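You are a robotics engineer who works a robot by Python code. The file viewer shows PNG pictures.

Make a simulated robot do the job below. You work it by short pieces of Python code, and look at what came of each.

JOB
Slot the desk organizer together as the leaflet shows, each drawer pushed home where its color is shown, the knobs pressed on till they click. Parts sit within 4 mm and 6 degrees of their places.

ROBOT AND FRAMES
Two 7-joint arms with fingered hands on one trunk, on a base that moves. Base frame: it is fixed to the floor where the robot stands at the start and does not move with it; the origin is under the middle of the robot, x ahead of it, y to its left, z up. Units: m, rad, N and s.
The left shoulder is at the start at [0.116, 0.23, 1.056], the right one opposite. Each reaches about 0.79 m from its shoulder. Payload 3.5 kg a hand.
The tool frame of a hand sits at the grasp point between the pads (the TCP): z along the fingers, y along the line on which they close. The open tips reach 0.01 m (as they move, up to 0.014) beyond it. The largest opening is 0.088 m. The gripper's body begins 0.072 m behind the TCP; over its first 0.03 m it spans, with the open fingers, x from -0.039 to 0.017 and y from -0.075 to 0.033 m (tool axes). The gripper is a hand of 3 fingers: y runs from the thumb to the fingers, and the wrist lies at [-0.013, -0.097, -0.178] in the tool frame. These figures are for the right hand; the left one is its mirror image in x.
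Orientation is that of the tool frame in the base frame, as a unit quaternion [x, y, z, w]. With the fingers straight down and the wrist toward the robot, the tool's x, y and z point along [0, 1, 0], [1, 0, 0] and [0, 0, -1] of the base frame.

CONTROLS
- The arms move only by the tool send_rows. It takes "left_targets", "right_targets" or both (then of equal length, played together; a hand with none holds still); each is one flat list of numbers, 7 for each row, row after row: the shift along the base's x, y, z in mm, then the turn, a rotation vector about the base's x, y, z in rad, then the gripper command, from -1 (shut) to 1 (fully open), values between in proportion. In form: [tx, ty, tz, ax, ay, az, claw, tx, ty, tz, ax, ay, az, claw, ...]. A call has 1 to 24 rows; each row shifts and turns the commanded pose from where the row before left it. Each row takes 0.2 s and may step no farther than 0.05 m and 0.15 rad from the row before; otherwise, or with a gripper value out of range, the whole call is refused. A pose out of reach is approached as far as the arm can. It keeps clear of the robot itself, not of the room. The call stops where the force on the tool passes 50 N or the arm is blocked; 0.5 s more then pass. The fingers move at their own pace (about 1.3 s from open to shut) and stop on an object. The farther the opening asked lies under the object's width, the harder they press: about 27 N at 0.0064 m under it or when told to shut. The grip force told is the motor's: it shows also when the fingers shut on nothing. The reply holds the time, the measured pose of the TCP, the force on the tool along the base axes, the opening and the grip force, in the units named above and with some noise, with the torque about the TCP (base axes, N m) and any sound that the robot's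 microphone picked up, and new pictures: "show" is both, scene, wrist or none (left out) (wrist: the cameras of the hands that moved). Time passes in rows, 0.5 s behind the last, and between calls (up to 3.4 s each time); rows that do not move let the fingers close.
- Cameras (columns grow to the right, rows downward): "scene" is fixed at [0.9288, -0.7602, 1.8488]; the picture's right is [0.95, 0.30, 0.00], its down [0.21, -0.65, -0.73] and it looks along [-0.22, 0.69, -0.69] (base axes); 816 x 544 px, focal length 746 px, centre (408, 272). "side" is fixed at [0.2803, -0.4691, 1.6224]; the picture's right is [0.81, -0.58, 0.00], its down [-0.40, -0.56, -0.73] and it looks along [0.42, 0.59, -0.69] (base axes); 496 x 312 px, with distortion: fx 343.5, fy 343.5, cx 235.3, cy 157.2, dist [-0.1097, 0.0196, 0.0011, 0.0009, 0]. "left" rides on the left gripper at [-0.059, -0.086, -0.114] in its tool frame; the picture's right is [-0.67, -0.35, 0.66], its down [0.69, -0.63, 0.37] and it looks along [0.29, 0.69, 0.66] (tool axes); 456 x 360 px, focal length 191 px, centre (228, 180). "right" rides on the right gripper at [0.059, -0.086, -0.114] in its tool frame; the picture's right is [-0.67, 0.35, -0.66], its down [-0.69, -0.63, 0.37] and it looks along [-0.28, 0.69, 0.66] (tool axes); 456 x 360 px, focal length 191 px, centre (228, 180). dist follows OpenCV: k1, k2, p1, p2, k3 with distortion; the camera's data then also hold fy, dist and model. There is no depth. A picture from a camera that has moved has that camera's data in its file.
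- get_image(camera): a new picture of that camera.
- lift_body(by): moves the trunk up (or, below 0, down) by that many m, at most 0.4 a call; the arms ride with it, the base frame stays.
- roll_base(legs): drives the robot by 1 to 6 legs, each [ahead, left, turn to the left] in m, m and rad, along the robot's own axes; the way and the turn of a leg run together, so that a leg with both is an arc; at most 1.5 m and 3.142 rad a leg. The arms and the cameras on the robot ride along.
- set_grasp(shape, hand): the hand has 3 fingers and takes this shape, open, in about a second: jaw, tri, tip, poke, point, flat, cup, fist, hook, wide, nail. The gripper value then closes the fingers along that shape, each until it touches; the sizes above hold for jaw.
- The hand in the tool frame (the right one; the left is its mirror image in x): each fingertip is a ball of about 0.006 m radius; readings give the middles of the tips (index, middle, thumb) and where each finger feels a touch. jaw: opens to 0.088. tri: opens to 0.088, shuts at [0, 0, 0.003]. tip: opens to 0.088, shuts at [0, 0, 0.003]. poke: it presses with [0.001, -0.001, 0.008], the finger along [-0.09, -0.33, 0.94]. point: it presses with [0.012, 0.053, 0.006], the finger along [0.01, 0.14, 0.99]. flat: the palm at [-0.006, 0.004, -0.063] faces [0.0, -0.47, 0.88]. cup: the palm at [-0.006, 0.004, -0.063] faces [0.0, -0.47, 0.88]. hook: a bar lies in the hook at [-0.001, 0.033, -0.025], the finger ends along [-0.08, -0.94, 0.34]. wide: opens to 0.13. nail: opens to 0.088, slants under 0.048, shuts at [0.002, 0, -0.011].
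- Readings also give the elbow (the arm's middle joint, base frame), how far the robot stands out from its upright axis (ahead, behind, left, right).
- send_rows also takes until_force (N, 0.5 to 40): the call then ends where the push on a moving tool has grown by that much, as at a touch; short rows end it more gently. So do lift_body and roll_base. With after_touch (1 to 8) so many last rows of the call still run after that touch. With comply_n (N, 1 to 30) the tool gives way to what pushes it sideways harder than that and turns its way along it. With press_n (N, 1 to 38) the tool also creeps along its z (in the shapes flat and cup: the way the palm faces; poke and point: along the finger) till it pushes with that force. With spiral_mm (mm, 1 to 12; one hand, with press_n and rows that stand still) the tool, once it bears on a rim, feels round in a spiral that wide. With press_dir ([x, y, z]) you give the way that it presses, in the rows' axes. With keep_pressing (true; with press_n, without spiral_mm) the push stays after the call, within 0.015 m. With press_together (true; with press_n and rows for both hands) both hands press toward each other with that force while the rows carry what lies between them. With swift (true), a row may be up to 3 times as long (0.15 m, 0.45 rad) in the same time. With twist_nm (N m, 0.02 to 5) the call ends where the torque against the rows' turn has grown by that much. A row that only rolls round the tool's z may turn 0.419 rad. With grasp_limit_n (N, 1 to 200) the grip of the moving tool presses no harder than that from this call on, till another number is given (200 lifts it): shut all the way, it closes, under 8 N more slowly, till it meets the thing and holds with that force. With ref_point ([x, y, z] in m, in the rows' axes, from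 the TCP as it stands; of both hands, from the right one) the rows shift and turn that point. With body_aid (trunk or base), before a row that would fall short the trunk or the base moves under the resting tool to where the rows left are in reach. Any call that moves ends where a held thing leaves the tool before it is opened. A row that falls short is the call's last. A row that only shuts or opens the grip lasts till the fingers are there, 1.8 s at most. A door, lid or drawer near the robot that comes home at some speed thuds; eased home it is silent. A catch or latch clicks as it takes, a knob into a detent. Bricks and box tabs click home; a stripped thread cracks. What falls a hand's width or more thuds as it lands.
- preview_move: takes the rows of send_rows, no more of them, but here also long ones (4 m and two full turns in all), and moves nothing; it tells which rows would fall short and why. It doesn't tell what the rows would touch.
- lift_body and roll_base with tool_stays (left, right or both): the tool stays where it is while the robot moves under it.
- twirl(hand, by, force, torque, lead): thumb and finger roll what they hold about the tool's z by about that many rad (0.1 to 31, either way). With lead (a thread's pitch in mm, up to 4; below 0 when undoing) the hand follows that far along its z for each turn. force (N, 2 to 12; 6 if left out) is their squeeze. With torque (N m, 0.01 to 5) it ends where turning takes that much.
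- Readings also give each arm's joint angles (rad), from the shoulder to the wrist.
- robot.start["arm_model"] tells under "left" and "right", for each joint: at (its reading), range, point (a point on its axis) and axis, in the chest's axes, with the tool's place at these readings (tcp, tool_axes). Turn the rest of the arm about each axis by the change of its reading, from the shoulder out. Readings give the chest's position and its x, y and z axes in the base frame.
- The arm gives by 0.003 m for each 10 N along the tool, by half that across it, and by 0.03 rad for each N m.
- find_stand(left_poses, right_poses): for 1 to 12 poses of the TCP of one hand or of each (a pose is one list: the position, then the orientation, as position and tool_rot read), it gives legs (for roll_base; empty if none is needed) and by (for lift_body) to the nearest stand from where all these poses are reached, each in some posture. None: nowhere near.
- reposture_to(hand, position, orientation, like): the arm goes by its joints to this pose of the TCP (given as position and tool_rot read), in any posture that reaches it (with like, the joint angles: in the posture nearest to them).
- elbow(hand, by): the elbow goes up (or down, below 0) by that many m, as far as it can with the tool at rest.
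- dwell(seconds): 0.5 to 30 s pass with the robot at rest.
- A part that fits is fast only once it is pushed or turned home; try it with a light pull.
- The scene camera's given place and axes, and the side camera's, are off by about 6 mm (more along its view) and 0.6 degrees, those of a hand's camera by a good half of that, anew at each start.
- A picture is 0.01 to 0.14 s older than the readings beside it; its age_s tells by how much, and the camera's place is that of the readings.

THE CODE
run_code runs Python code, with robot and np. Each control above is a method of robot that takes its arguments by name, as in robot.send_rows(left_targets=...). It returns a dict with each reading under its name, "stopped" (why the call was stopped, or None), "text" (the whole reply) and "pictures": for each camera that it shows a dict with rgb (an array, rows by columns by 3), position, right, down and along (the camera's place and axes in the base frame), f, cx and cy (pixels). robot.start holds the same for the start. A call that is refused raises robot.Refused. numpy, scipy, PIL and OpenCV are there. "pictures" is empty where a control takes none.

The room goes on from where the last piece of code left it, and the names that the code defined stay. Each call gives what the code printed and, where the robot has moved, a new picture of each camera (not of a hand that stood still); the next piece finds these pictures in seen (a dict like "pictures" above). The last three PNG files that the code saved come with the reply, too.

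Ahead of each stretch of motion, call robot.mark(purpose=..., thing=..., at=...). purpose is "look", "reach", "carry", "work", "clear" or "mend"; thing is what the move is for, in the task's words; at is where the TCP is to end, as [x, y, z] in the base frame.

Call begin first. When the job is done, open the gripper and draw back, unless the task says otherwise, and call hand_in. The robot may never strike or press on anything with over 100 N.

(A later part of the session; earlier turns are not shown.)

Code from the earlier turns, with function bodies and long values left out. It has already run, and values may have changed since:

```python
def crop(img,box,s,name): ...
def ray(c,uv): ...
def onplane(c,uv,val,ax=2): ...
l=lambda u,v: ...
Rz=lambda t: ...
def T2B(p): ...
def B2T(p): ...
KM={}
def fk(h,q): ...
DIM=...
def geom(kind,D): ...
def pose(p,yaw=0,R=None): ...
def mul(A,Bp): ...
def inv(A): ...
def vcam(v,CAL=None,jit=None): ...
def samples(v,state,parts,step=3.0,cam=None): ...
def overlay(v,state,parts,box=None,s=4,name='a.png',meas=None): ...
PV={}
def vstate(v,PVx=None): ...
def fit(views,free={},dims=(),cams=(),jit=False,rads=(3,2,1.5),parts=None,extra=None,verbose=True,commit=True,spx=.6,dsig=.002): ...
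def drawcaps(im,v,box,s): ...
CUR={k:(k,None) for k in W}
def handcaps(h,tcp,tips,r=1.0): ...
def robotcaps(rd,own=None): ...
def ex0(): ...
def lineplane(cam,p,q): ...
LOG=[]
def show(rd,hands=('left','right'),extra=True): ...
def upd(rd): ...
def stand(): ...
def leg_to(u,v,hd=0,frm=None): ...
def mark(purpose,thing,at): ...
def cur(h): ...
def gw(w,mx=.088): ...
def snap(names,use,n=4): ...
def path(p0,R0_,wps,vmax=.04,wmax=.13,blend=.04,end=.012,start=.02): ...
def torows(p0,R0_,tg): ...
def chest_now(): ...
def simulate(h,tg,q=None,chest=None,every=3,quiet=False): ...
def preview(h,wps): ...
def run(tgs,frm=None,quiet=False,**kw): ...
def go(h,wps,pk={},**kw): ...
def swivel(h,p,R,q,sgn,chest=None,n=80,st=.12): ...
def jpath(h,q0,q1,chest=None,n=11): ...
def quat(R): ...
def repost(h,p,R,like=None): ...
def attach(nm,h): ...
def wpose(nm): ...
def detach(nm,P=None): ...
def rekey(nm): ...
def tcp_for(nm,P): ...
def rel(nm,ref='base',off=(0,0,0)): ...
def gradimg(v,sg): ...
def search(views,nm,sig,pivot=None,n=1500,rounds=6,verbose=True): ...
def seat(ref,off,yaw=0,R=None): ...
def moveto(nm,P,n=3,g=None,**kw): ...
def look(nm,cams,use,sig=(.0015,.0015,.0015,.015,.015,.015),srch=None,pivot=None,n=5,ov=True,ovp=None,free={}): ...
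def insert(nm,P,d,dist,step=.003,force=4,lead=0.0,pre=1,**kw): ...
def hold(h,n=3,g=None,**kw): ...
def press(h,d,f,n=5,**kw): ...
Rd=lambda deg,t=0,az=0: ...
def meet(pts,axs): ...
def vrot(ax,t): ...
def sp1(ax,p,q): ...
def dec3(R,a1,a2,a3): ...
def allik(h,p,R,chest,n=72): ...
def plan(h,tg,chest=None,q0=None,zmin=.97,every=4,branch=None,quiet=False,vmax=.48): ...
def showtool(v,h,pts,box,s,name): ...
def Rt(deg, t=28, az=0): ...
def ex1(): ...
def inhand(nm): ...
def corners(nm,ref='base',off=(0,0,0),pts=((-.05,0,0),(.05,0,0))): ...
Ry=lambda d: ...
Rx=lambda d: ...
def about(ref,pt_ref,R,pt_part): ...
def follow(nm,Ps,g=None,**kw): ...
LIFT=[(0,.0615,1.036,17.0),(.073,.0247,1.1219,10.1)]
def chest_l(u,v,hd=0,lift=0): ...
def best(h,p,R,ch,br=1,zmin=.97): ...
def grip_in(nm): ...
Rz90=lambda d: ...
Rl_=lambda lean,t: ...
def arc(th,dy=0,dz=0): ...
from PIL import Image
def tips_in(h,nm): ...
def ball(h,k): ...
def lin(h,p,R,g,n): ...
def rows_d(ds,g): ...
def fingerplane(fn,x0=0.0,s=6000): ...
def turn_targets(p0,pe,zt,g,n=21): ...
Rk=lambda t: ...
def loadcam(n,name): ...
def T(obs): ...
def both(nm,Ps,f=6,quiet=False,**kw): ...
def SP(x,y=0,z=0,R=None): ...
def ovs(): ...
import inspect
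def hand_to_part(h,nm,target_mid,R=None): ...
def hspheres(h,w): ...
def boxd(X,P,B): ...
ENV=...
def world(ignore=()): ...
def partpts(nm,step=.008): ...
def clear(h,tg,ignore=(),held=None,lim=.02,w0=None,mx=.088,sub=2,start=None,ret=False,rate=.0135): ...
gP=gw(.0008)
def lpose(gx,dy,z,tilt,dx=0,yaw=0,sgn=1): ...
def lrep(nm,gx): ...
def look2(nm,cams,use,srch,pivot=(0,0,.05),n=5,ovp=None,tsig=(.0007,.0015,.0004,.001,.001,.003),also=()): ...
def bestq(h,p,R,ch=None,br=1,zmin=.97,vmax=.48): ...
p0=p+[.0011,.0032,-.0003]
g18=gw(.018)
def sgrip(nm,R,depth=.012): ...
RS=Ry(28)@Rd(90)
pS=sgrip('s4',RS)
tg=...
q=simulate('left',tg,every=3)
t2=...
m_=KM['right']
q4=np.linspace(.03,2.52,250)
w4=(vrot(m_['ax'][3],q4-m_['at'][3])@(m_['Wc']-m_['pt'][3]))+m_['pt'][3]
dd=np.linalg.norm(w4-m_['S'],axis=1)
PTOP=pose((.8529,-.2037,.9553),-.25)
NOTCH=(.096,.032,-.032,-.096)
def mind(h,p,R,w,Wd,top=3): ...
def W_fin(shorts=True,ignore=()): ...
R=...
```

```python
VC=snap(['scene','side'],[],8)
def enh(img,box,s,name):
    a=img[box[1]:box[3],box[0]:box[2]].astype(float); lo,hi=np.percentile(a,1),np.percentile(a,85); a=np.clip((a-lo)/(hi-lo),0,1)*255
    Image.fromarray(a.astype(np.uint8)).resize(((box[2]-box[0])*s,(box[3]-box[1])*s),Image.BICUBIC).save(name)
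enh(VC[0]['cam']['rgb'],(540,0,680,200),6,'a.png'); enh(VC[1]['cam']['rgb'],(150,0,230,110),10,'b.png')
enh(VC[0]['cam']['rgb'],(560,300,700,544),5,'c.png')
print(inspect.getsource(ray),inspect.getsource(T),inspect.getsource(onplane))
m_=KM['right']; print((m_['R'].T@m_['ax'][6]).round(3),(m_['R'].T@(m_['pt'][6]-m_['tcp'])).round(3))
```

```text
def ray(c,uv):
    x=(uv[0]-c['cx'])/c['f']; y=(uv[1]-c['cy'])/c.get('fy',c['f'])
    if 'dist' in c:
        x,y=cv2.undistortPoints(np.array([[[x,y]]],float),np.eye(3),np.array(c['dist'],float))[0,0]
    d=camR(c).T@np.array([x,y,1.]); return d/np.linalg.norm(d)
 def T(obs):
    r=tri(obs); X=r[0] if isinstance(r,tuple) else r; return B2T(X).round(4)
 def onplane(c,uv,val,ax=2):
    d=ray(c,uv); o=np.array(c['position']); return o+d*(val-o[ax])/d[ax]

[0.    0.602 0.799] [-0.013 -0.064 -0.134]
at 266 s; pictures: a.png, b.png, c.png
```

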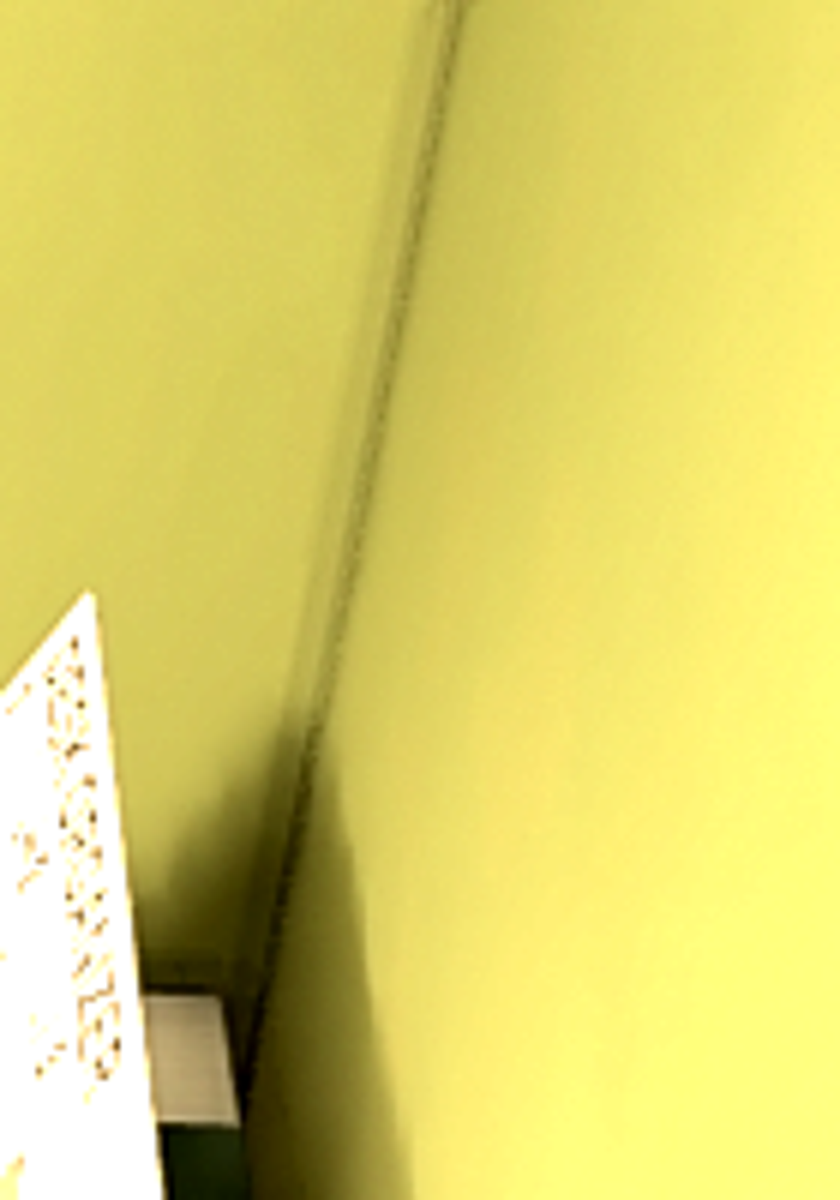

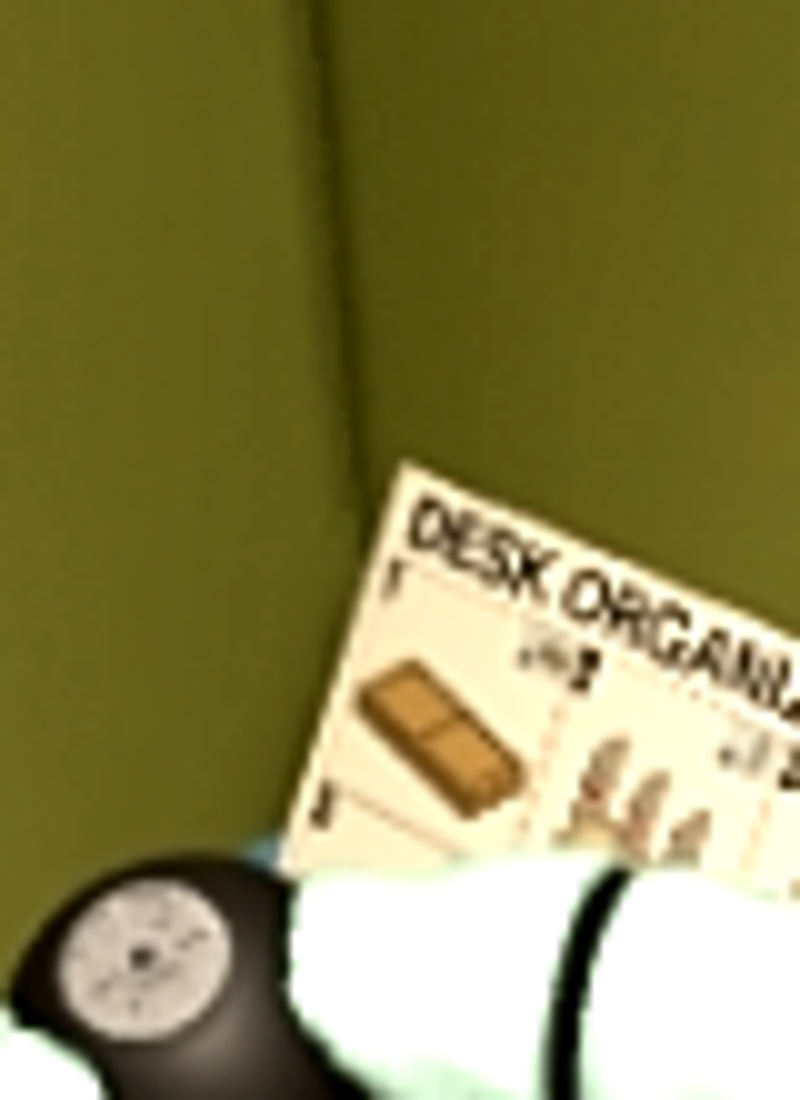

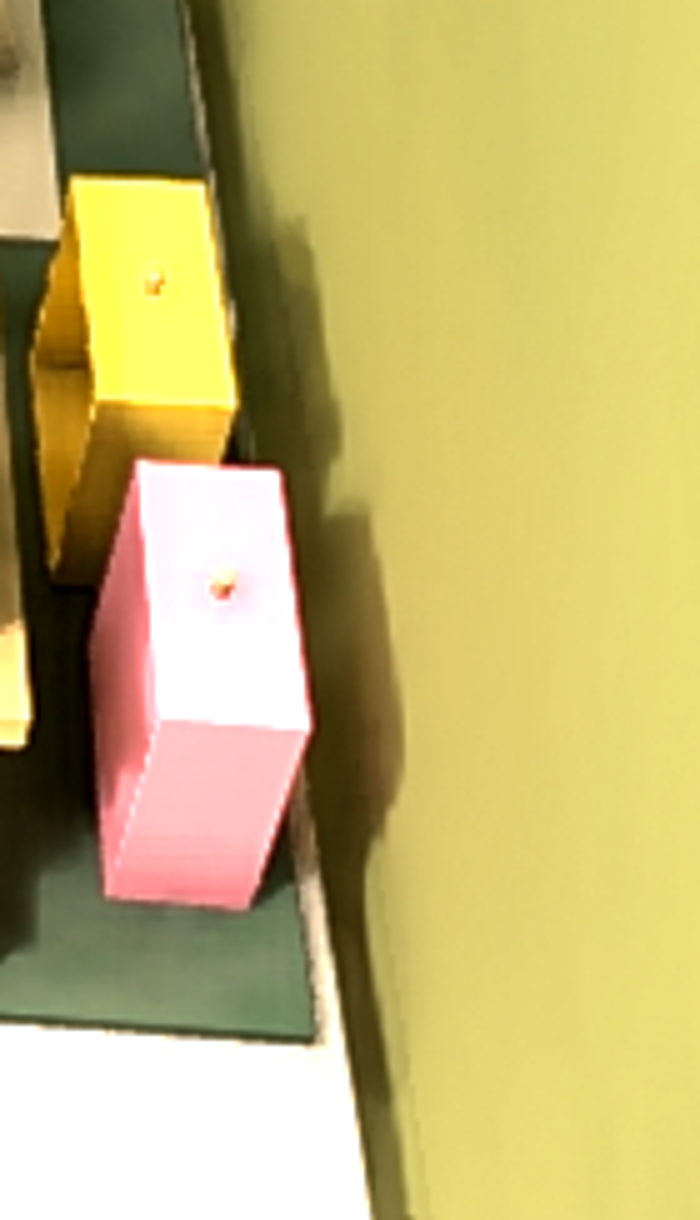

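```python
cs,cd=vcam(VC[0]),vcam(VC[1])
def hray(c,uv):
    d=B2T(ray(c,uv)); return B2T(c['position'])[:2],d[:2]/np.linalg.norm(d[:2])
for a in ((455,10),(398,330),(330,670),(265,1000)):
    o1,d1=hray(cs,(540+a[0]/6,a[1]/6)); out=[]
    for b in ((316,20),(342,280),(362,480)):
        o2,d2=hray(cd,(150+b[0]/10,b[1]/10)); t=np.linalg.solve(np.c_[d1,-d2],o2-o1); out.append((o1+t[0]*d1).round(3))
    print(a,out)
print('table corner',B2T(onplane(cs,(540+220/6,997/6),.808)).round(3),'table rear edge',B2T(onplane(cs,(560+372/5,300+1215/5),.808)).round(3),B2T(onplane(cs,(560+345/5,300+1040/5),.808)).round(3))
```

```text
(455, 10) [array([1.044, 0.57 ]), array([1.043, 0.568]), array([1.043, 0.566])]
(398, 330) [array([1.046, 0.572]), array([1.045, 0.57 ]), array([1.045, 0.569])]
(330, 670) [array([1.044, 0.571]), array([1.044, 0.569]), array([1.044, 0.567])]
(265, 1000) [array([1.044, 0.57 ]), array([1.043, 0.567]), array([1.043, 0.566])]
table corner [1.022 0.552 0.808] table rear edge [ 1.031 -0.389  0.808] [ 1.031 -0.334  0.808]
at 266 s; pictures: none, as the robot has not moved
```

```python
ENV['bwall']=((1.049,-1,0),(1.2,0,2)); ENV['bwall2']=((1.043,0,0),(1.2,1,2)); ENV['lwall']=((-1,.564,0),(1.2,.7,2))
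def ustand(hd,marg=.015): a=np.radians(hd); return .43-marg-(.15*abs(np.cos(a))+.142*abs(np.sin(a))+.088)
def dgrip(nm,h,kind,thumb,rot=0,lean=0,depth=.005,off=0,zoff=0):
    """kind 'H': across the height at the front rim (thumb=+1 on the open side); 'W': across the width (thumb=+1 on the drawer's +y side).
    rot: about the closing line, lean: about tool x. Returns the TCP pose in the drawer frame"""
    y=np.array([0,0,-thumb*1.]) if kind=='H' else np.array([0,-thumb*1.,0]); z=np.array([1.,0,0]); R=np.c_[np.cross(y,z),y,z]@Ry(rot)@Rx(lean)
    c=np.array([depth,off,0]) if kind=='H' else np.array([depth,0,zoff])
    return c-R@np.array([-.001 if h=='right' else .001,0,.003]),R
for nm in ('yellow','pink'):
  for shorts in (True,False):
    Wd=W_fin(shorts,(nm,)); print(nm,shorts)
    for h in ('right','left'):
      for kind,w in (('H',.054),('W',.102)):
        for th in (1,-1):
          res=[]
          for rot in range(-30,31,5):
            for lean in ((-9,-6,-3,0,3,6,9) if kind=='H' else (-3,0,3)):
                p,R=mul(wpose(nm),dgrip(nm,h,kind,th,rot,lean,.006 if kind=='H' else .015)); d=mind(h,p,R,w,Wd); res.append((d[0][0],rot,lean,d,p,R))
          res.sort(key=lambda x:-x[0]); r=res[0]
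          if r[0]>0: print('  ',h,kind,th,r[1:3],[(float(a),b,c) for a,b,c in r[3]],'wrist',(r[4]+r[5]@[-.013 if h=='right' else .013,-.097,-.178]).round(3))
```

```text
yellow True
   right H 1 (0, 9) [(16.1, 'top', 'thumb'), (16.4, 'bwall', 'mid'), (19.7, 'back', 'thumb')] wrist [ 0.908 -0.14   1.097]
   right W 1 (0, 3) [(5.3, 'pink', 'thumb'), (5.4, 'S2', 'cam'), (6.4, 'longB', 'cam')] wrist [ 0.988 -0.215  1.08 ]
   left H 1 (0, 9) [(12.8, 'longB', 'cam'), (13.5, 'S0', 'wrist'), (15.0, 'S1', 'cam')] wrist [ 0.908 -0.116  1.097]
   left W 1 (-10, 3) [(5.3, 'pink', 'thumb'), (8.2, 'S1', 'wrist'), (14.4, 'bwall', 'cam')] wrist [ 0.932 -0.215  1.075]
yellow False
   right H 1 (10, 9) [(16.2, 'top', 'thumb'), (16.3, 'bwall', 'mid'), (19.0, 'longB', 'wrist')] wrist [ 0.908 -0.173  1.092]
   right W 1 (0, 3) [(5.3, 'pink', 'thumb'), (6.4, 'longB', 'cam'), (12.9, 'bwall', 'wrist')] wrist [ 0.988 -0.215  1.08 ]
   left H 1 (-5, 9) [(16.1, 'top', 'thumb'), (16.4, 'bwall', 'idx'), (17.4, 'longB', 'cam')] wrist [ 0.908 -0.099  1.095]
   left W 1 (-10, 3) [(5.3, 'pink', 'thumb'), (14.4, 'bwall', 'cam'), (17.8, 'longB', 'wrist')] wrist [ 0.932 -0.215  1.075]
pink True
   right H -1 (5, 3) [(8.3, 'longB', 'cam'), (9.5, 'bwall', 'idx'), (12.3, 'S1', 'cam')] wrist [ 0.897 -0.271  1.087]
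   right W 1 (15, 3) [(5.5, 'S1', 'wrist'), (5.5, 'yellow', 'thumb'), (14.5, 'longB', 'wrist')] wrist [ 0.928 -0.156  1.07 ]
   right W -1 (0, -3) [(4.5, 'yellow', 'idx'), (6.5, 'bwall', 'wrist'), (23.0, 'longB', 'cam')] wrist [ 0.995 -0.352  1.069]
   left H -1 (-10, 3) [(9.2, 'bwall', 'mid'), (11.2, 'S2', 'wrist'), (11.6, 'longB', 'cam')] wrist [ 0.899 -0.198  1.084]
   left W 1 (5, 0) [(3.9, 'S1', 'cam'), (4.3, 'longB', 'cam'), (4.4, 'yellow', 'thumb')] wrist [ 0.984 -0.148  1.075]
   left W -1 (-10, -3) [(4.1, 'yellow', 'mid'), (6.1, 'bwall', 'cam'), (14.9, 'S3', 'wrist')] wrist [ 0.94  -0.35   1.065]
pink False
   right H -1 (10, 3) [(9.6, 'bwall', 'idx'), (10.7, 'longB', 'wrist'), (22.2, 'top', 'thumb')] wrist [ 0.897 -0.287  1.084]
   right W 1 (15, 3) [(5.5, 'yellow', 'thumb'), (14.5, 'longB', 'wrist'), (14.9, 'bwall', 'cam')] wrist [ 0.928 -0.156  1.07 ]
   right W -1 (0, -3) [(4.5, 'yellow', 'idx'), (6.5, 'bwall', 'wrist'), (23.0, 'longB', 'cam')] wrist [ 0.995 -0.352  1.069]
   left H -1 (-10, 3) [(9.2, 'bwall', 'mid'), (11.6, 'longB', 'cam'), (22.4, 'top', 'thumb')] wrist [ 0.899 -0.198  1.084]
   left W 1 (5, 3) [(4.5, 'longB', 'cam'), (5.6, 'yellow', 'thumb'), (17.4, 'bwall', 'wrist')] wrist [ 0.984 -0.157  1.08 ]
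   left W -1 (-10, -3) [(4.1, 'yellow', 'mid'), (6.1, 'bwall', 'cam'), (23.5, 'longB', 'wrist')] wrist [ 0.94  -0.35   1.065]
at 266 s; pictures: none, as the robot has not moved
```

```python
def jtargets(h,q0,q1,g,n,ch=None):
    cp,cR=ch or chest_now(); out=[]
    for t in np.arange(1,n+1)/n:
        P,Q,pts,_=fk(h,np.array(q0)*(1-t)+np.array(q1)*t); out.append((cR@P+cp,cR@Q,g))
    return out
def postures(h,p,R,ch=None,br=1,zmin=.97,vmax=.48):
    Q,E,Wp=allik(h,np.array(p),R,ch or chest_now()); lim=KM[h]['lim']
    ok=((E[:,2]>zmin)|(E[:,0]<.37))&(Q[:,1]>0)&(Q[:,2]<1)&(Q[:,5]*br>0)&(E[:,1]<vmax)
    Q,E=Q[ok],E[ok]; return Q,E,np.minimum(Q-lim[:,0],lim[:,1]-Q).min(1)
RS=Ry(-30)@Rd(-90); pS=sgrip('s1',RS); pH=pS+[0,0,.045]; print(pS)
q0=simulate('left',[(p0+[0,0,.04],R,0)],quiet=True) if False else None
p,R=cur('left'); q0=simulate('left',[(p0+[0,0,.02],R,0),(p0+[-.02,0,.05],R,0)],quiet=True)
Q,E,mg=postures('left',pH,RS); j=np.argmin(np.abs(Q-q0).sum(1)*.15-np.minimum(mg,.6)); q1=Q[j]; print(q0.round(2),q1.round(2),E[j].round(2),mg[j])
jpath('left',q0,q1)
tg=jtargets('left',q0,q1,g18,20); clear('left',tg,ignore=(),start=(p0+[-.02,0,.05],R),w0=.018,lim=.04)
```

```text
[0.5256 0.2933 0.8555]
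[ 2.38  0.65 -1.58  1.28 -2.1   1.59 -2.5 ] [ 2.1   2.42 -1.93  1.9  -1.08  1.41  0.68] [0.17 0.33 1.08] 0.1483908517099528
0.0 tcp [ 0.8  -0.21  1.05] el [0.54 0.04 1.2 ] wr [ 0.69 -0.2   1.22]
0.1 tcp [ 0.81 -0.14  1.05] el [0.54 0.1  1.19] wr [ 0.72 -0.12  1.23]
0.2 tcp [ 0.82 -0.08  1.04] el [0.52 0.15 1.19] wr [ 0.73 -0.05  1.22]
0.3 tcp [ 0.81 -0.01  1.03] el [0.5  0.2  1.18] wr [0.73 0.03 1.21]
0.4 tcp [0.8  0.05 1.02] el [0.47 0.24 1.17] wr [0.72 0.1  1.2 ]
0.5 tcp [0.78 0.12 1.  ] el [0.43 0.27 1.15] wr [0.69 0.17 1.18]
0.6 tcp [0.75 0.18 0.98] el [0.38 0.3  1.14] wr [0.66 0.23 1.16]
0.7 tcp [0.7  0.22 0.96] el [0.34 0.32 1.12] wr [0.62 0.28 1.13]
0.8 tcp [0.65 0.26 0.93] el [0.28 0.33 1.11] wr [0.57 0.33 1.11]
0.9 tcp [0.6  0.28 0.91] el [0.23 0.33 1.09] wr [0.52 0.36 1.08]
1.0 tcp [0.54 0.28 0.9 ] el [0.18 0.32 1.08] wr [0.46 0.38 1.06]
left clear: s1 24.0(thumb@19)
at 266 s; pictures: none, as the robot has not moved
```

```python
j=np.argmax(np.minimum(mg,.62)-.02*np.abs(Q-q0).sum(1)); q1=Q[j]; print(q1.round(2),E[j].round(2),mg[j])
tg=jtargets('left',q0,q1,g18,20); clear('left',tg,start=(p0+[-.02,0,.05],R),w0=.018,lim=.04); print(min(t[0][2] for t in tg))
mark('work','long divider',p0)
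m=run({'left':[(p+[.0006,.0016,-.0002],R,gP),(p0,R,gP)]},quiet=True); show(m,['left'],False)
detach('longA'); p,R=cur('left')
mark('clear','long divider',p+[-.02,0,.05])
m=run({'left':[(p,R,g18)]*2+path(p,R,[(p+[0,0,.03],R,g18),(p+[-.02,0,.05],R,g18)],blend=.01,start=.012,end=.015)},quiet=True)
mark('reach','short divider',pS)
rd=repost('left',pH,RS,q1)
```

```text
[ 1.41  2.35 -1.6   1.9  -0.6   1.19  0.39] [0.2  0.31 1.17] 0.21826959576172866
left clear: s1 3.9(thumb@18), top 12.8(idx@4), up3 23.0(idx@3), leaf 30.1(idx@5), s2 30.1(thumb@19), longB 37.2(idx@2)
0.8719443886231342
left p [ 0.8173 -0.2064  0.9997] y [ 0.999 -0.034  0.027] z [ 0.029  0.048 -0.998] F [ 0.2 -0.1  0.6] M [0.04 0.   0.01] w 0.0002 gf 10.1
  > left_touch: [[-0.0054, 0.0045, 0.0036], [0.0083, 0.0041, 0.0035], [-0.0004, -0.0018, 0.0034]]
  > left joints allow a turn about the tool's z of: [0.524, -0.873]
left p [0.5253 0.2929 0.9013] y [-0.001 -1.    -0.006] z [ 0.496  0.004 -0.868] F [-0.5  0.  -1.3] M [ 0.   -0.03  0.01] w 0.0178 gf 0.1
   q [ 1.34  2.42 -1.52  1.91 -0.59  1.26  0.36] el [0.191 0.293 1.165] tips [[-0.0048, 0.0153, 0.0039], [0.0083, 0.0161, 0.0047], [-0.0003, -0.0159, 0.0027]]
at 272 s; pictures: scene, left, side
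```

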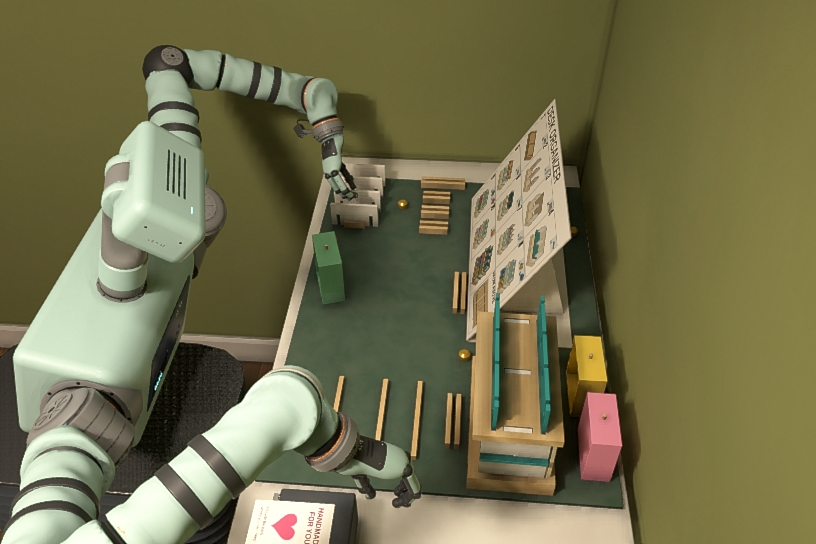

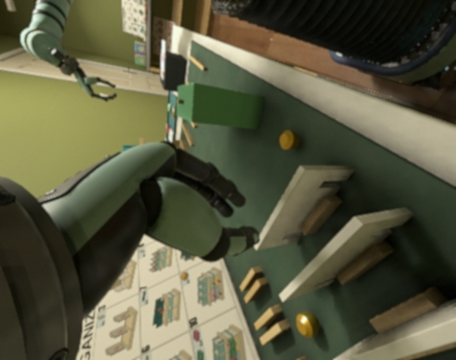

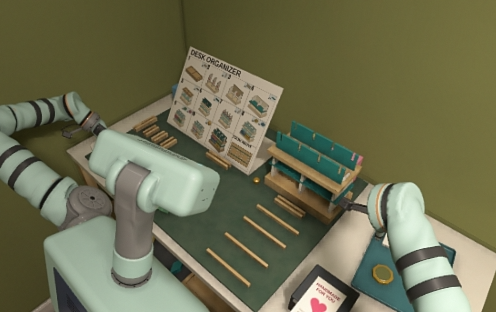

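```python
for k in ('s1','s2','s3','s4'): rekey(k)
Vs=snap(['left','scene'],['s1','s2','s3','s4'],6)
fit(Vs,{CUR[k][0]:(.0015,.001,0,.01,0,.005) for k in ('s1','s2','s3','s4')},dims=('dL','dH','dT','dn','dnw','dnd'),rads=(3,2,1.5),jit=True,dsig=.0005)
overlay(Vs[0],vstate(Vs[0]),['s1','s2','s3'],name='a.png')
def lookorg(cams=('scene','right'),extra=(),n=5,ov='b.png'):
    for k in ('top','longA','longB')+tuple(extra): rekey(k)
    Vs=snap(list(cams),['top','longA','longB','base']+list(extra),n)
    P0=wpose('top'); search(Vs,'top',(.0005,.002,.0003,.001,.001,.002),n=500,verbose=False); D=mul(wpose('top'),inv(P0))
    for k in ('longA','longB')+tuple(extra): PV[CUR[k][0]]=mul(D,wpose(k))
    for k in ('longA','longB'): search(Vs,k,(.0003,.0007,.0003,.001,.015,.002),n=400,verbose=False)
    fit(Vs,{CUR['top'][0]:(.0007,.0015,.0004,.001,.001,.003),**{CUR[k][0]:(.0005,.001,.0004,.002,.02,.003) for k in ('longA','longB')},**{CUR[k][0]:(.001,.001,.001,.02,.01,.01) for k in extra}},rads=(2,1.5),jit=True,verbose=False)
    print('top',wpose('top')[0].round(4)); rel('longA','top',(-.035,0,0)); rel('longB','top',(.035,0,0))
    for k in extra: rel(k,'top')
    if ov: overlay(Vs[0],vstate(Vs[0]),['top','longA','longB']+list(extra),name=ov)
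    return Vs
PV[CUR['top'][0]]=PTOP; PV[rekey('longA')]=mul(PTOP,pose((-.035,0,-.007))); PV[rekey('longB')]=mul(PTOP,pose((.035,0,-.007)))
_=lookorg()
crop(Vs[0]['cam']['rgb'],(260,110,340,170),12,'c.png')
```

```text
views: [('left', 339, 0.16), ('scene', 21, 0.19)]
s1#167 [0.5279 0.2947 0.8107] rv [ 0.3  0.  -0.2] moved [-0.1  0.9  0.   0.3  0.  -0.1] sd [0.4 0.4 0.  0.3 0.  0.2]
s2#168 [0.5276 0.3426 0.8107] rv [ 0.3  0.  -0.1] moved [-0.4  0.9  0.   0.3  0.  -0. ] sd [0.4 0.4 0.  0.2 0.  0.1]
s3#169 [0.5287 0.39   0.8106] rv [-0.1  0.   0. ] moved [ 0.3  0.2  0.  -0.1  0.  -0.2] sd [1.2 0.4 0.  0.2 0.  0.1]
s4#170 [0.5282 0.4375 0.8107] rv [-0.  0.  0.] moved [ 0.2  0.   0.  -0.   0.   0. ] sd [1.4 1.  0.  0.6 0.  0.3]
{'dL': (np.float64(100.0), np.float64(0.4)), 'dH': (np.float64(54.8), np.float64(0.3)), 'dT': (np.float64(5.7), np.float64(0.1)), 'dn': (np.float64(35.1), np.float64(0.2)), 'dnw': (np.float64(7.2), np.float64(0.3)), 'dnd': (np.float64(27.1), np.float64(0.4))}
top [ 0.8518 -0.2033  0.9561]
longA in top mm [ 0.35  0.12 -7.2 ] deg [ 0.02 -0.23 -0.12]
longB in top mm [ 0.25 -0.15 -7.33] deg [ 0.01 -0.13 -0.08]
at 272 s; pictures: a.png, b.png, c.png
```

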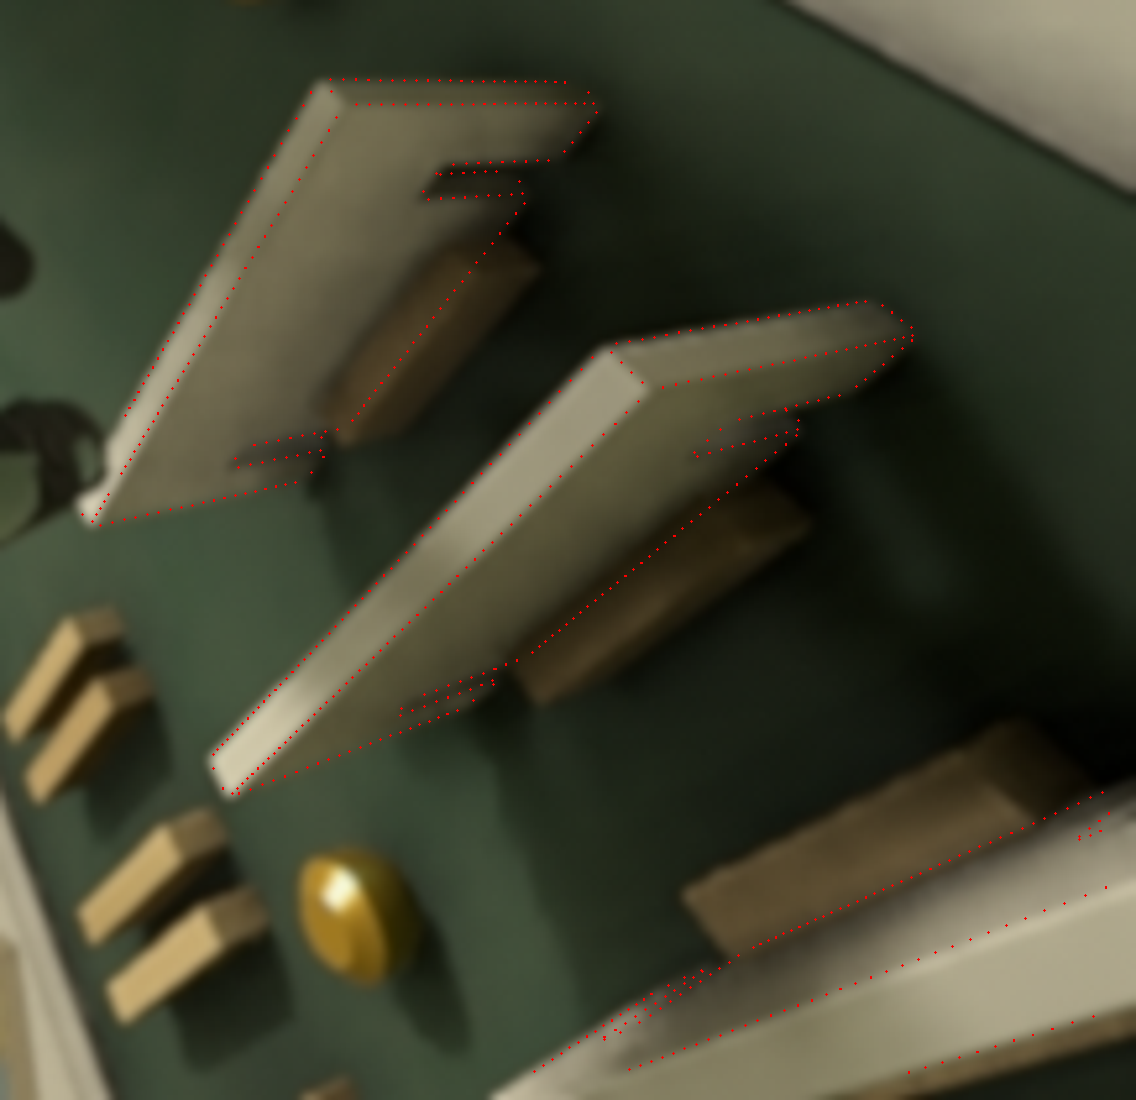

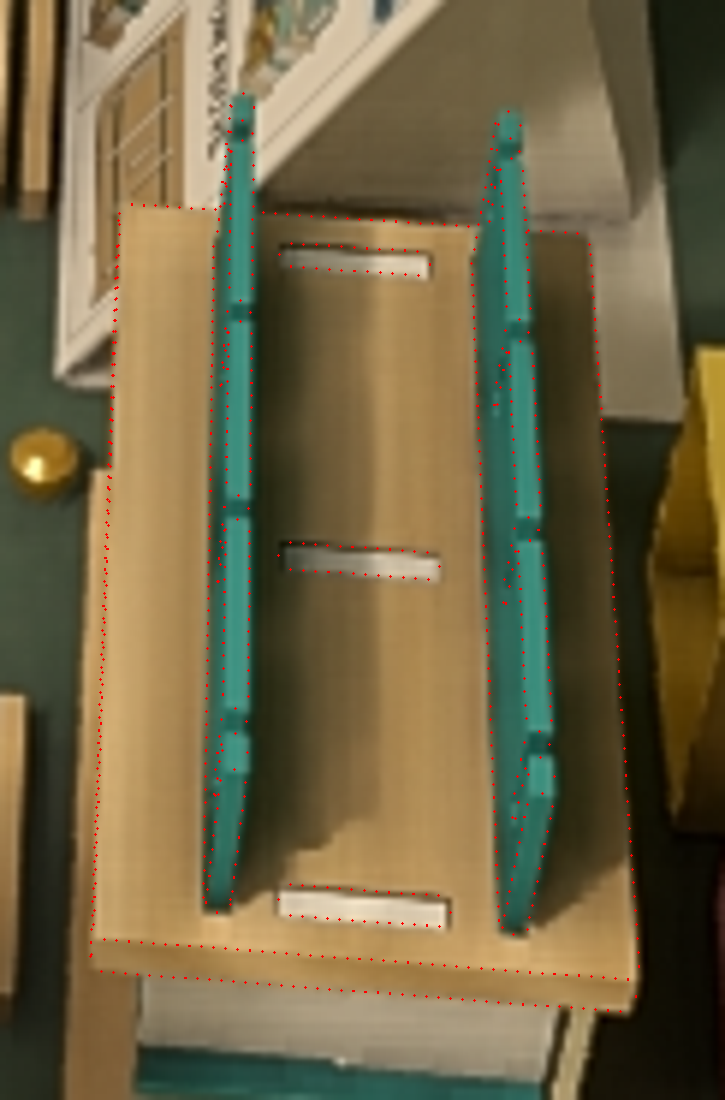

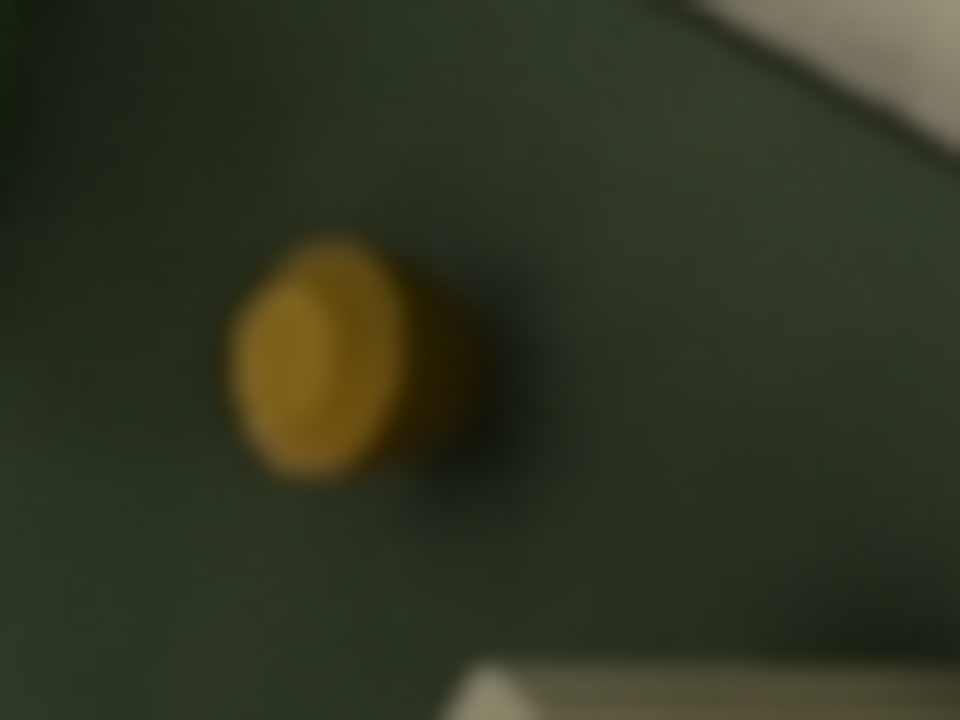

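```python
ZL=DIM['lH']-.0072   # top of the long dividers over the top plate
def spose(y,z,dx=0,dy=0,yaw=0): return seat('top',(dx,y+dy,z),yaw)
pS=sgrip('s1',RS); tg=path(*cur('left'),[(pS,RS,g18)],vmax=.018,start=.01,end=.006)
r_=clear('left',tg,ret=True); print(r_)
mark('reach','short divider',pS)
m=run({'left':tg}); print(tips_in('left','s1'))
def scarry(nm,y,p,R):
    Pin=mul(inv((p,R)),wpose(nm)); ph,Rh=mul(spose(y,ZL+.007),inv(Pin))
    tg=[(p+[0,0,.005],R,gP),(p+[0,0,.016],R,gP)]
    tg+=path(tg[-1][0],R,[(p+[.01,-.01,.075],R,gP),((.66,.15,1.01),Rh,gP),((.76,ph[1]+.11,1.08),Rh,gP),(ph+[-.01,.01,.014],Rh,gP),(ph,Rh,gP)],vmax=.042,blend=.03,start=.018,end=.008)
    return tg,Pin
tg,Pin=scarry('s1',-.096,pS,RS); print(len(tg)); simulate('left',tg,every=4); clear('left',tg,ignore=('s1',),held=('s1',Pin),start=(pS,RS),w0=.004)
```

```text
{'s1': (np.float64(0.004938209725451707), 'thumb', 2), 's2': (np.float64(0.012368187174301661), 'thumb', 3)}
left p [0.5263 0.2938 0.854 ] y [ 0.001 -1.     0.004] z [ 0.504 -0.003 -0.864] F [ 0.5 -0.2  0.6] M [ 0.01 -0.02  0.01] w 0.0178 gf 0.0
   q [ 1.34  2.35 -1.65  1.91 -0.52  1.15  0.26] el [0.209 0.299 1.154] tips [[-0.0048, 0.0153, 0.0039], [0.0083, 0.0161, 0.0047], [-0.0003, -0.0159, 0.0027]]
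  > left joints allow a turn about the tool's z of: [2.793, -1.222]
   err mm [ 0.8 -0.1 -1.5] deg [-0.23 -0.28  0.04]
[[ -3.7 -16.   37.7]
 [  8.  -16.7  43.6]
 [ -0.6  15.3  40.7]]
23
0 ok [0.526 0.294 0.861] q [ 1.34  2.34 -1.63  1.91 -0.53  1.15  0.29] el [0.21 0.3  1.16] wr [0.45 0.39 1.02]
4 ok [0.555 0.263 0.943] q [ 1.32  2.38 -1.32  1.93 -0.61  1.26  0.56] el [0.2  0.29 1.17] wr [0.48 0.36 1.1 ]
8 ok [0.655 0.151 1.007] q [ 1.24  2.01 -0.74  1.89 -0.94  1.19  1.27] el [0.3  0.32 1.13] wr [0.58 0.25 1.17]
12 ok [ 0.705 -0.001  1.041] q [ 1.59  1.44 -0.7   1.9  -1.6   1.38  1.92] el [0.45 0.29 1.08] wr [0.63 0.1  1.2 ]
16 ok [ 0.75  -0.156  1.073] q [ 1.93  0.96 -0.9   1.62 -1.88  1.43  2.14] el [0.55 0.17 1.1 ] wr [ 0.67 -0.06  1.23]
20 ok [ 0.833 -0.283  1.075] q [ 2.12  0.45 -1.01  0.86 -1.89  1.37  1.91] el [0.57 0.01 1.12] wr [ 0.76 -0.18  1.23]
22 ok [ 0.849 -0.3    1.064] q [ 2.15  0.34 -1.    0.66 -1.87  1.35  1.82] el [ 0.57 -0.03  1.12] wr [ 0.77 -0.2   1.22]
left clear: table* 2.4(held@0), longA* 7.1(held@22), longB* 7.2(held@22), s2 18.0(thumb@0)
at 274 s; pictures: scene, left, side
```

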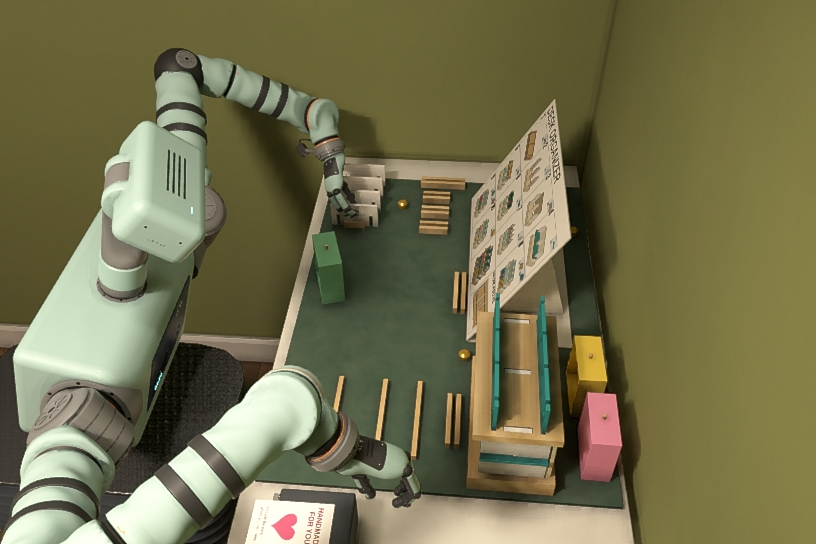

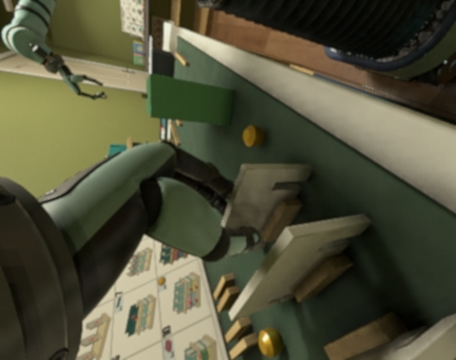

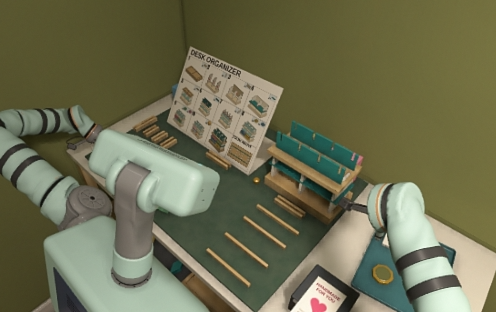

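```python
def spinch(nm,y):
    p,R=cur('left'); mark('carry','short divider',spose(y,.045)[0])
    m=run({'left':[(p,R,gP)]*3},quiet=True); print('w',m['left_grip_width'],'gf',m['left_gripper_force'],m['left_touch'],B2T(m['left_ft_force']).round(1))
    return all(t is not None for t in m['left_touch']) and m['left_gripper_force']>5
def sgo(nm,y):
    attach(nm,'left'); p,R=cur('left'); tg,Pin=scarry(nm,y,p,R)
    r_=clear('left',tg,held=nm,ret=True); print({k:round(v[0]*1e3,1) for k,v in r_.items()})
    assert all(v[0]>.002 for k,v in r_.items() if k!='table*')
    m=run({'left':tg}); print(m['left_touch'])
def srep(nm,y):
    rel(nm,'top',(0,y,0)); P=wpose(nm)
    for k,x in (('longA',-DIM['dn']),('longB',DIM['dn'])):
        Q=mul(inv(wpose(k)),P); c=Q[0]+Q[1]@[x,0,0]; zl=min(DIM['lH'],max(c[2]+DIM['dnd']*0,0))
        print('   at',k,'(du,dv,z over its top) mm',np.array([c[0],c[1]-np.sign(y)*(DIM['ln2'] if abs(y)>.06 else DIM['ln1']),c[2]-DIM['lH']]).__mul__(1e3).round(1))
def slook(nm,y,srch=(.0015,.0015,.0015,.03,.03,.04),cams=('left','scene','right'),n=5,done=()):
    for k in ('top','longA','longB',nm)+tuple(done): rekey(k)
    Vs=snap(list(cams),[nm,'top','longA','longB','base']+list(done),n)
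    P0=wpose('top'); search(Vs,'top',(.0004,.0012,.0003,.001,.001,.002),n=400,verbose=False); D=mul(wpose('top'),inv(P0))
    for k in ('longA','longB')+tuple(done): PV[CUR[k][0]]=mul(D,wpose(k))
    search(Vs,nm,srch,pivot=(0,0,.042))
    fit(Vs,{CUR[nm][0]:(.001,.001,.001,.015,.015,.015),CUR['top'][0]:(.0007,.001,.0004,.001,.001,.002),**{CUR[k][0]:(.0005,.001,.0004,.002,.01,.002) for k in ('longA','longB')}},rads=(2.5,1.5),jit=True,verbose=False)
    print('top',wpose('top')[0].round(4)); rel('longA','top',(-.035,0,0)); rel('longB','top',(.035,0,0)); srep(nm,y)
    for v,f in zip(Vs,('a.png','b.png','c.png')):
        sm=samples(v,vstate(v),[nm],step=2)
        if not sm: continue
        uv=np.array([x[3] for x in sm]); H,W=v['cam']['rgb'].shape[:2]; mgn=25
        box=(max(0,int(uv[:,0].min()-mgn)),max(0,int(uv[:,1].min()-mgn)),min(W,int(uv[:,0].max()+mgn)),min(H,int(uv[:,1].max()+mgn)))
        overlay(v,vstate(v),[nm,'longA','longB'],box=box,s=min(8,1000/(box[2]-box[0]),900/(box[3]-box[1])),name=f)
    return Vs
if spinch('s1',-.096):
    sgo('s1',-.096); Vs=slook('s1',-.096)
```

```text
w 0.0013 gf 10.0 [[-0.0059, 0.0019, 0.0045], [0.0093, 0.0018, 0.0033], [-0.0006, -0.0035, 0.0025]] [ 0.2 -0.7  0.2]
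{'s2': np.float64(18.3), 'table*': np.float64(2.4), 'longA*': np.float64(7.1), 'longB*': np.float64(7.2)}
left p [ 0.8503 -0.2998  1.0652] y [-0.    -1.     0.014] z [ 0.505 -0.012 -0.863] F [-0.  -0.5  0.1] M [-0.02  0.05 -0.01] w 0.0008 gf 10.3
   q [ 2.15  0.39 -1.04  0.75 -1.84  1.33  1.88] el [ 0.572 -0.015  1.121] tips [[-0.0041, 0.0053, 0.0041], [0.0096, 0.0055, 0.0032], [-0.0002, -0.0078, 0.0017]]
  > left_touch: [[-0.0044, 0.0026, 0.0031], [0.0097, 0.0003, 0.0035], [0.0001, -0.0043, 0.0028]]
  > left joints allow a turn about the tool's z of: [0.175, -0.698]
   err mm [1.  0.  2.3] deg [-0.35 -0.09  0.29]
[[-0.0044, 0.0026, 0.0031], [0.0097, 0.0003, 0.0035], [0.0001, -0.0043, 0.0028]]
search s1 418.8 -> 552.9 [ 0.4 -1.8  1.1  2.1  0.7 -2.2]
top [ 0.8519 -0.2033  0.9558]
longA in top mm [ 0.4   0.77 -7.62] deg [ 0.07 -0.51 -0.09]
longB in top mm [ 0.4   0.67 -7.6 ] deg [ 0.02 -0.26 -0.09]
s1 in top mm [ 1.91  1.77 65.39] deg [ 0.71 -0.47  2.94]
   at longA (du,dv,z over its top) mm [ 2.2 -0.7  9.6]
   at longB (du,dv,z over its top) mm [ 2.1  3.  10.1]
at 281 s; pictures: scene, left, side, a.png, b.png, c.png
```

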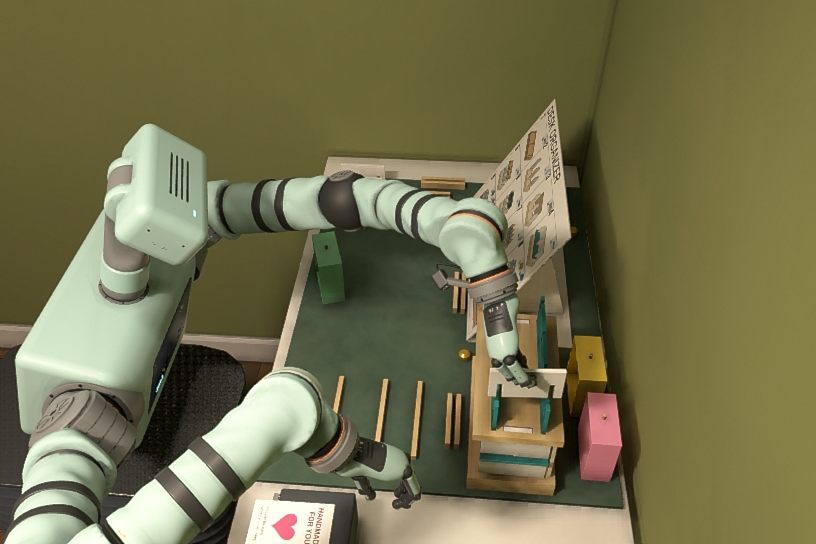

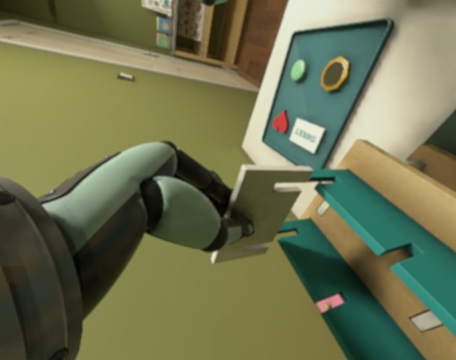

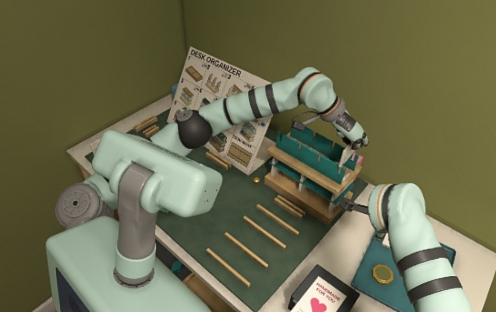

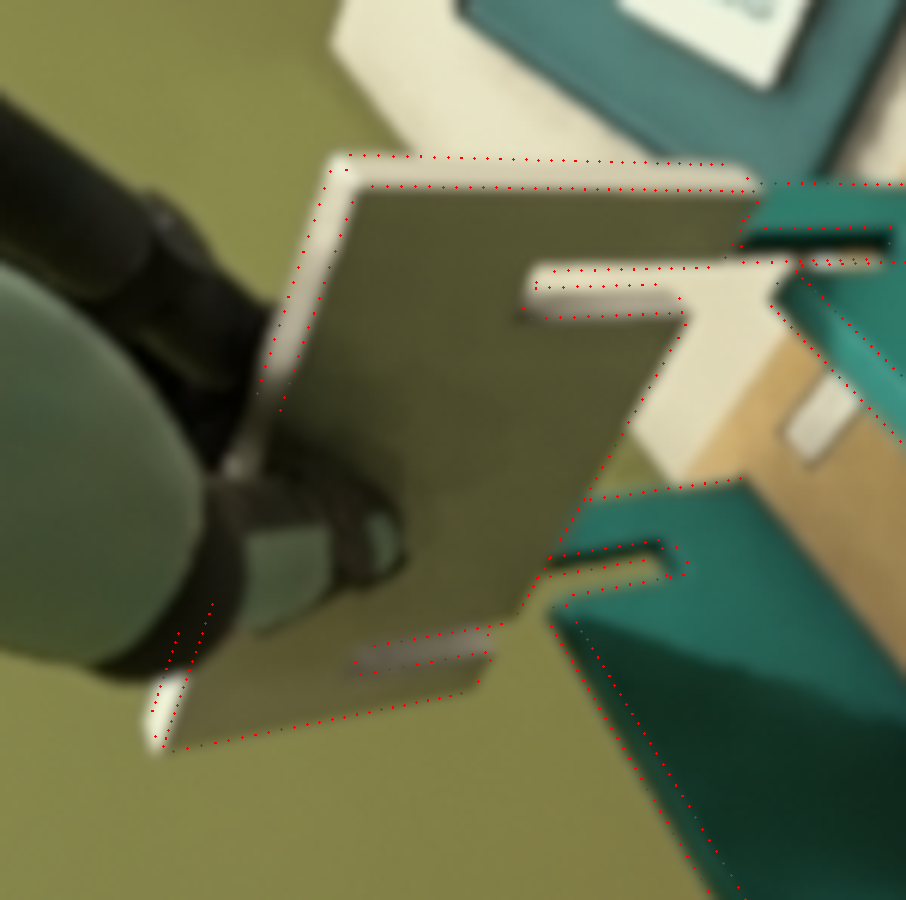

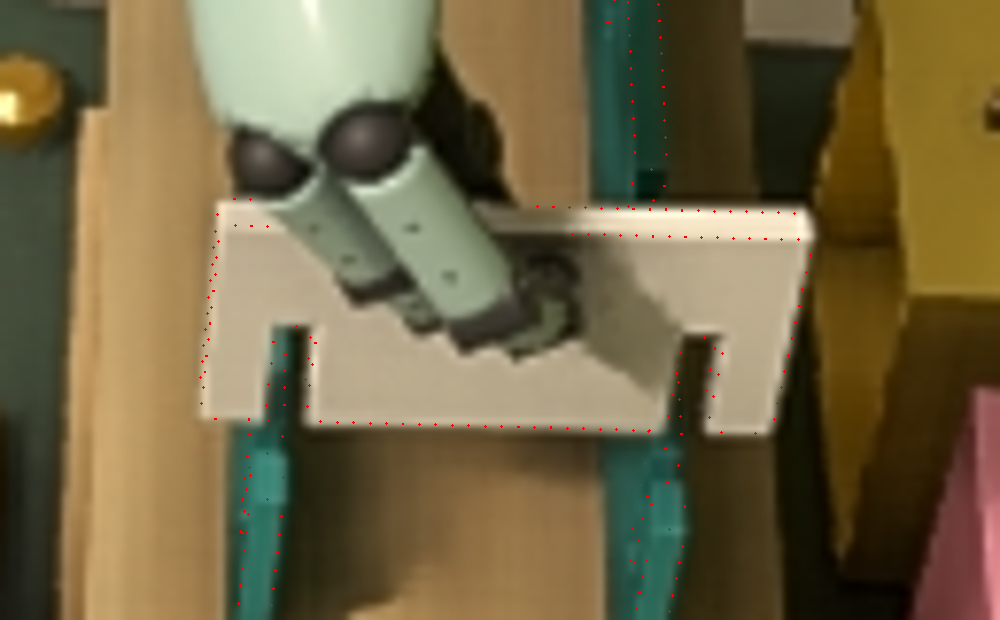

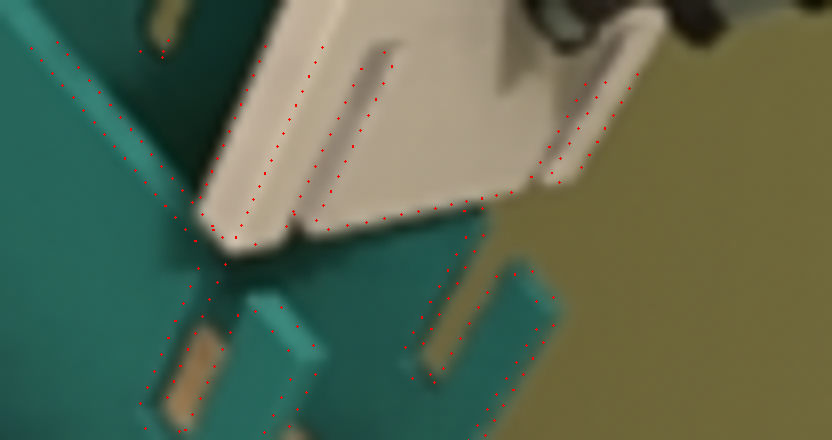

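```python
def starget(y,z,dx=0,dy=0):
    yy=np.sign(y)*(DIM['ln2'] if abs(y)>.06 else DIM['ln1']); c=[wpose(k)[0]+wpose(k)[1]@[0,yy,DIM['lH']-.005] for k in ('longA','longB')]
    d=c[1]-c[0]; yaw=np.arctan2(d[1],d[0]); return ((c[0]+c[1])/2+[dx,dy,.005+z],Rz(yaw))
m=moveto('s1',starget(-.096,.003),n=3)
Vs=slook('s1',-.096,srch=(.0008,.0008,.0008,.015,.015,.015))
```

```text
left p [ 0.8482 -0.2988  1.0575] y [-0.059 -0.998  0.027] z [ 0.494 -0.053 -0.868] F [-0.  -0.6 -0.3] M [-0.01 -0.02  0.  ] w 0.0008 gf 10.0
   q [ 2.13  0.39 -1.02  0.76 -1.81  1.33  1.81] el [ 0.574 -0.012  1.116] tips [[-0.0041, 0.0053, 0.0041], [0.0096, 0.0055, 0.0032], [-0.0002, -0.0078, 0.0017]]
  > left_touch: [[-0.0042, 0.002, 0.0038], [0.0098, 0.0011, 0.0033], [-0.0003, -0.0043, 0.0032]]
  > left joints allow a turn about the tool's z of: [0.175, -0.698]
   err mm [-0.2  1.3 -0.9] deg [ 0.1   0.19 -0.44]
search s1 566.2 -> 583.6 [ 0.3  0.3  0.3 -0.5  0.2 -0.1]
top [ 0.8518 -0.2038  0.9562]
longA in top mm [ 0.66  0.87 -7.88] deg [ 0.1  -0.56 -0.08]
longB in top mm [ 0.5   0.84 -7.8 ] deg [ 0.04 -0.27 -0.09]
s1 in top mm [ 0.04  1.68 57.27] deg [-0.08  0.06 -0.48]
   at longA (du,dv,z over its top) mm [0.  1.3 2.1]
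   at longB (du,dv,z over its top) mm [0.1 0.6 1.9]
at 282 s; pictures: scene, left, side, a.png, b.png, c.png
```

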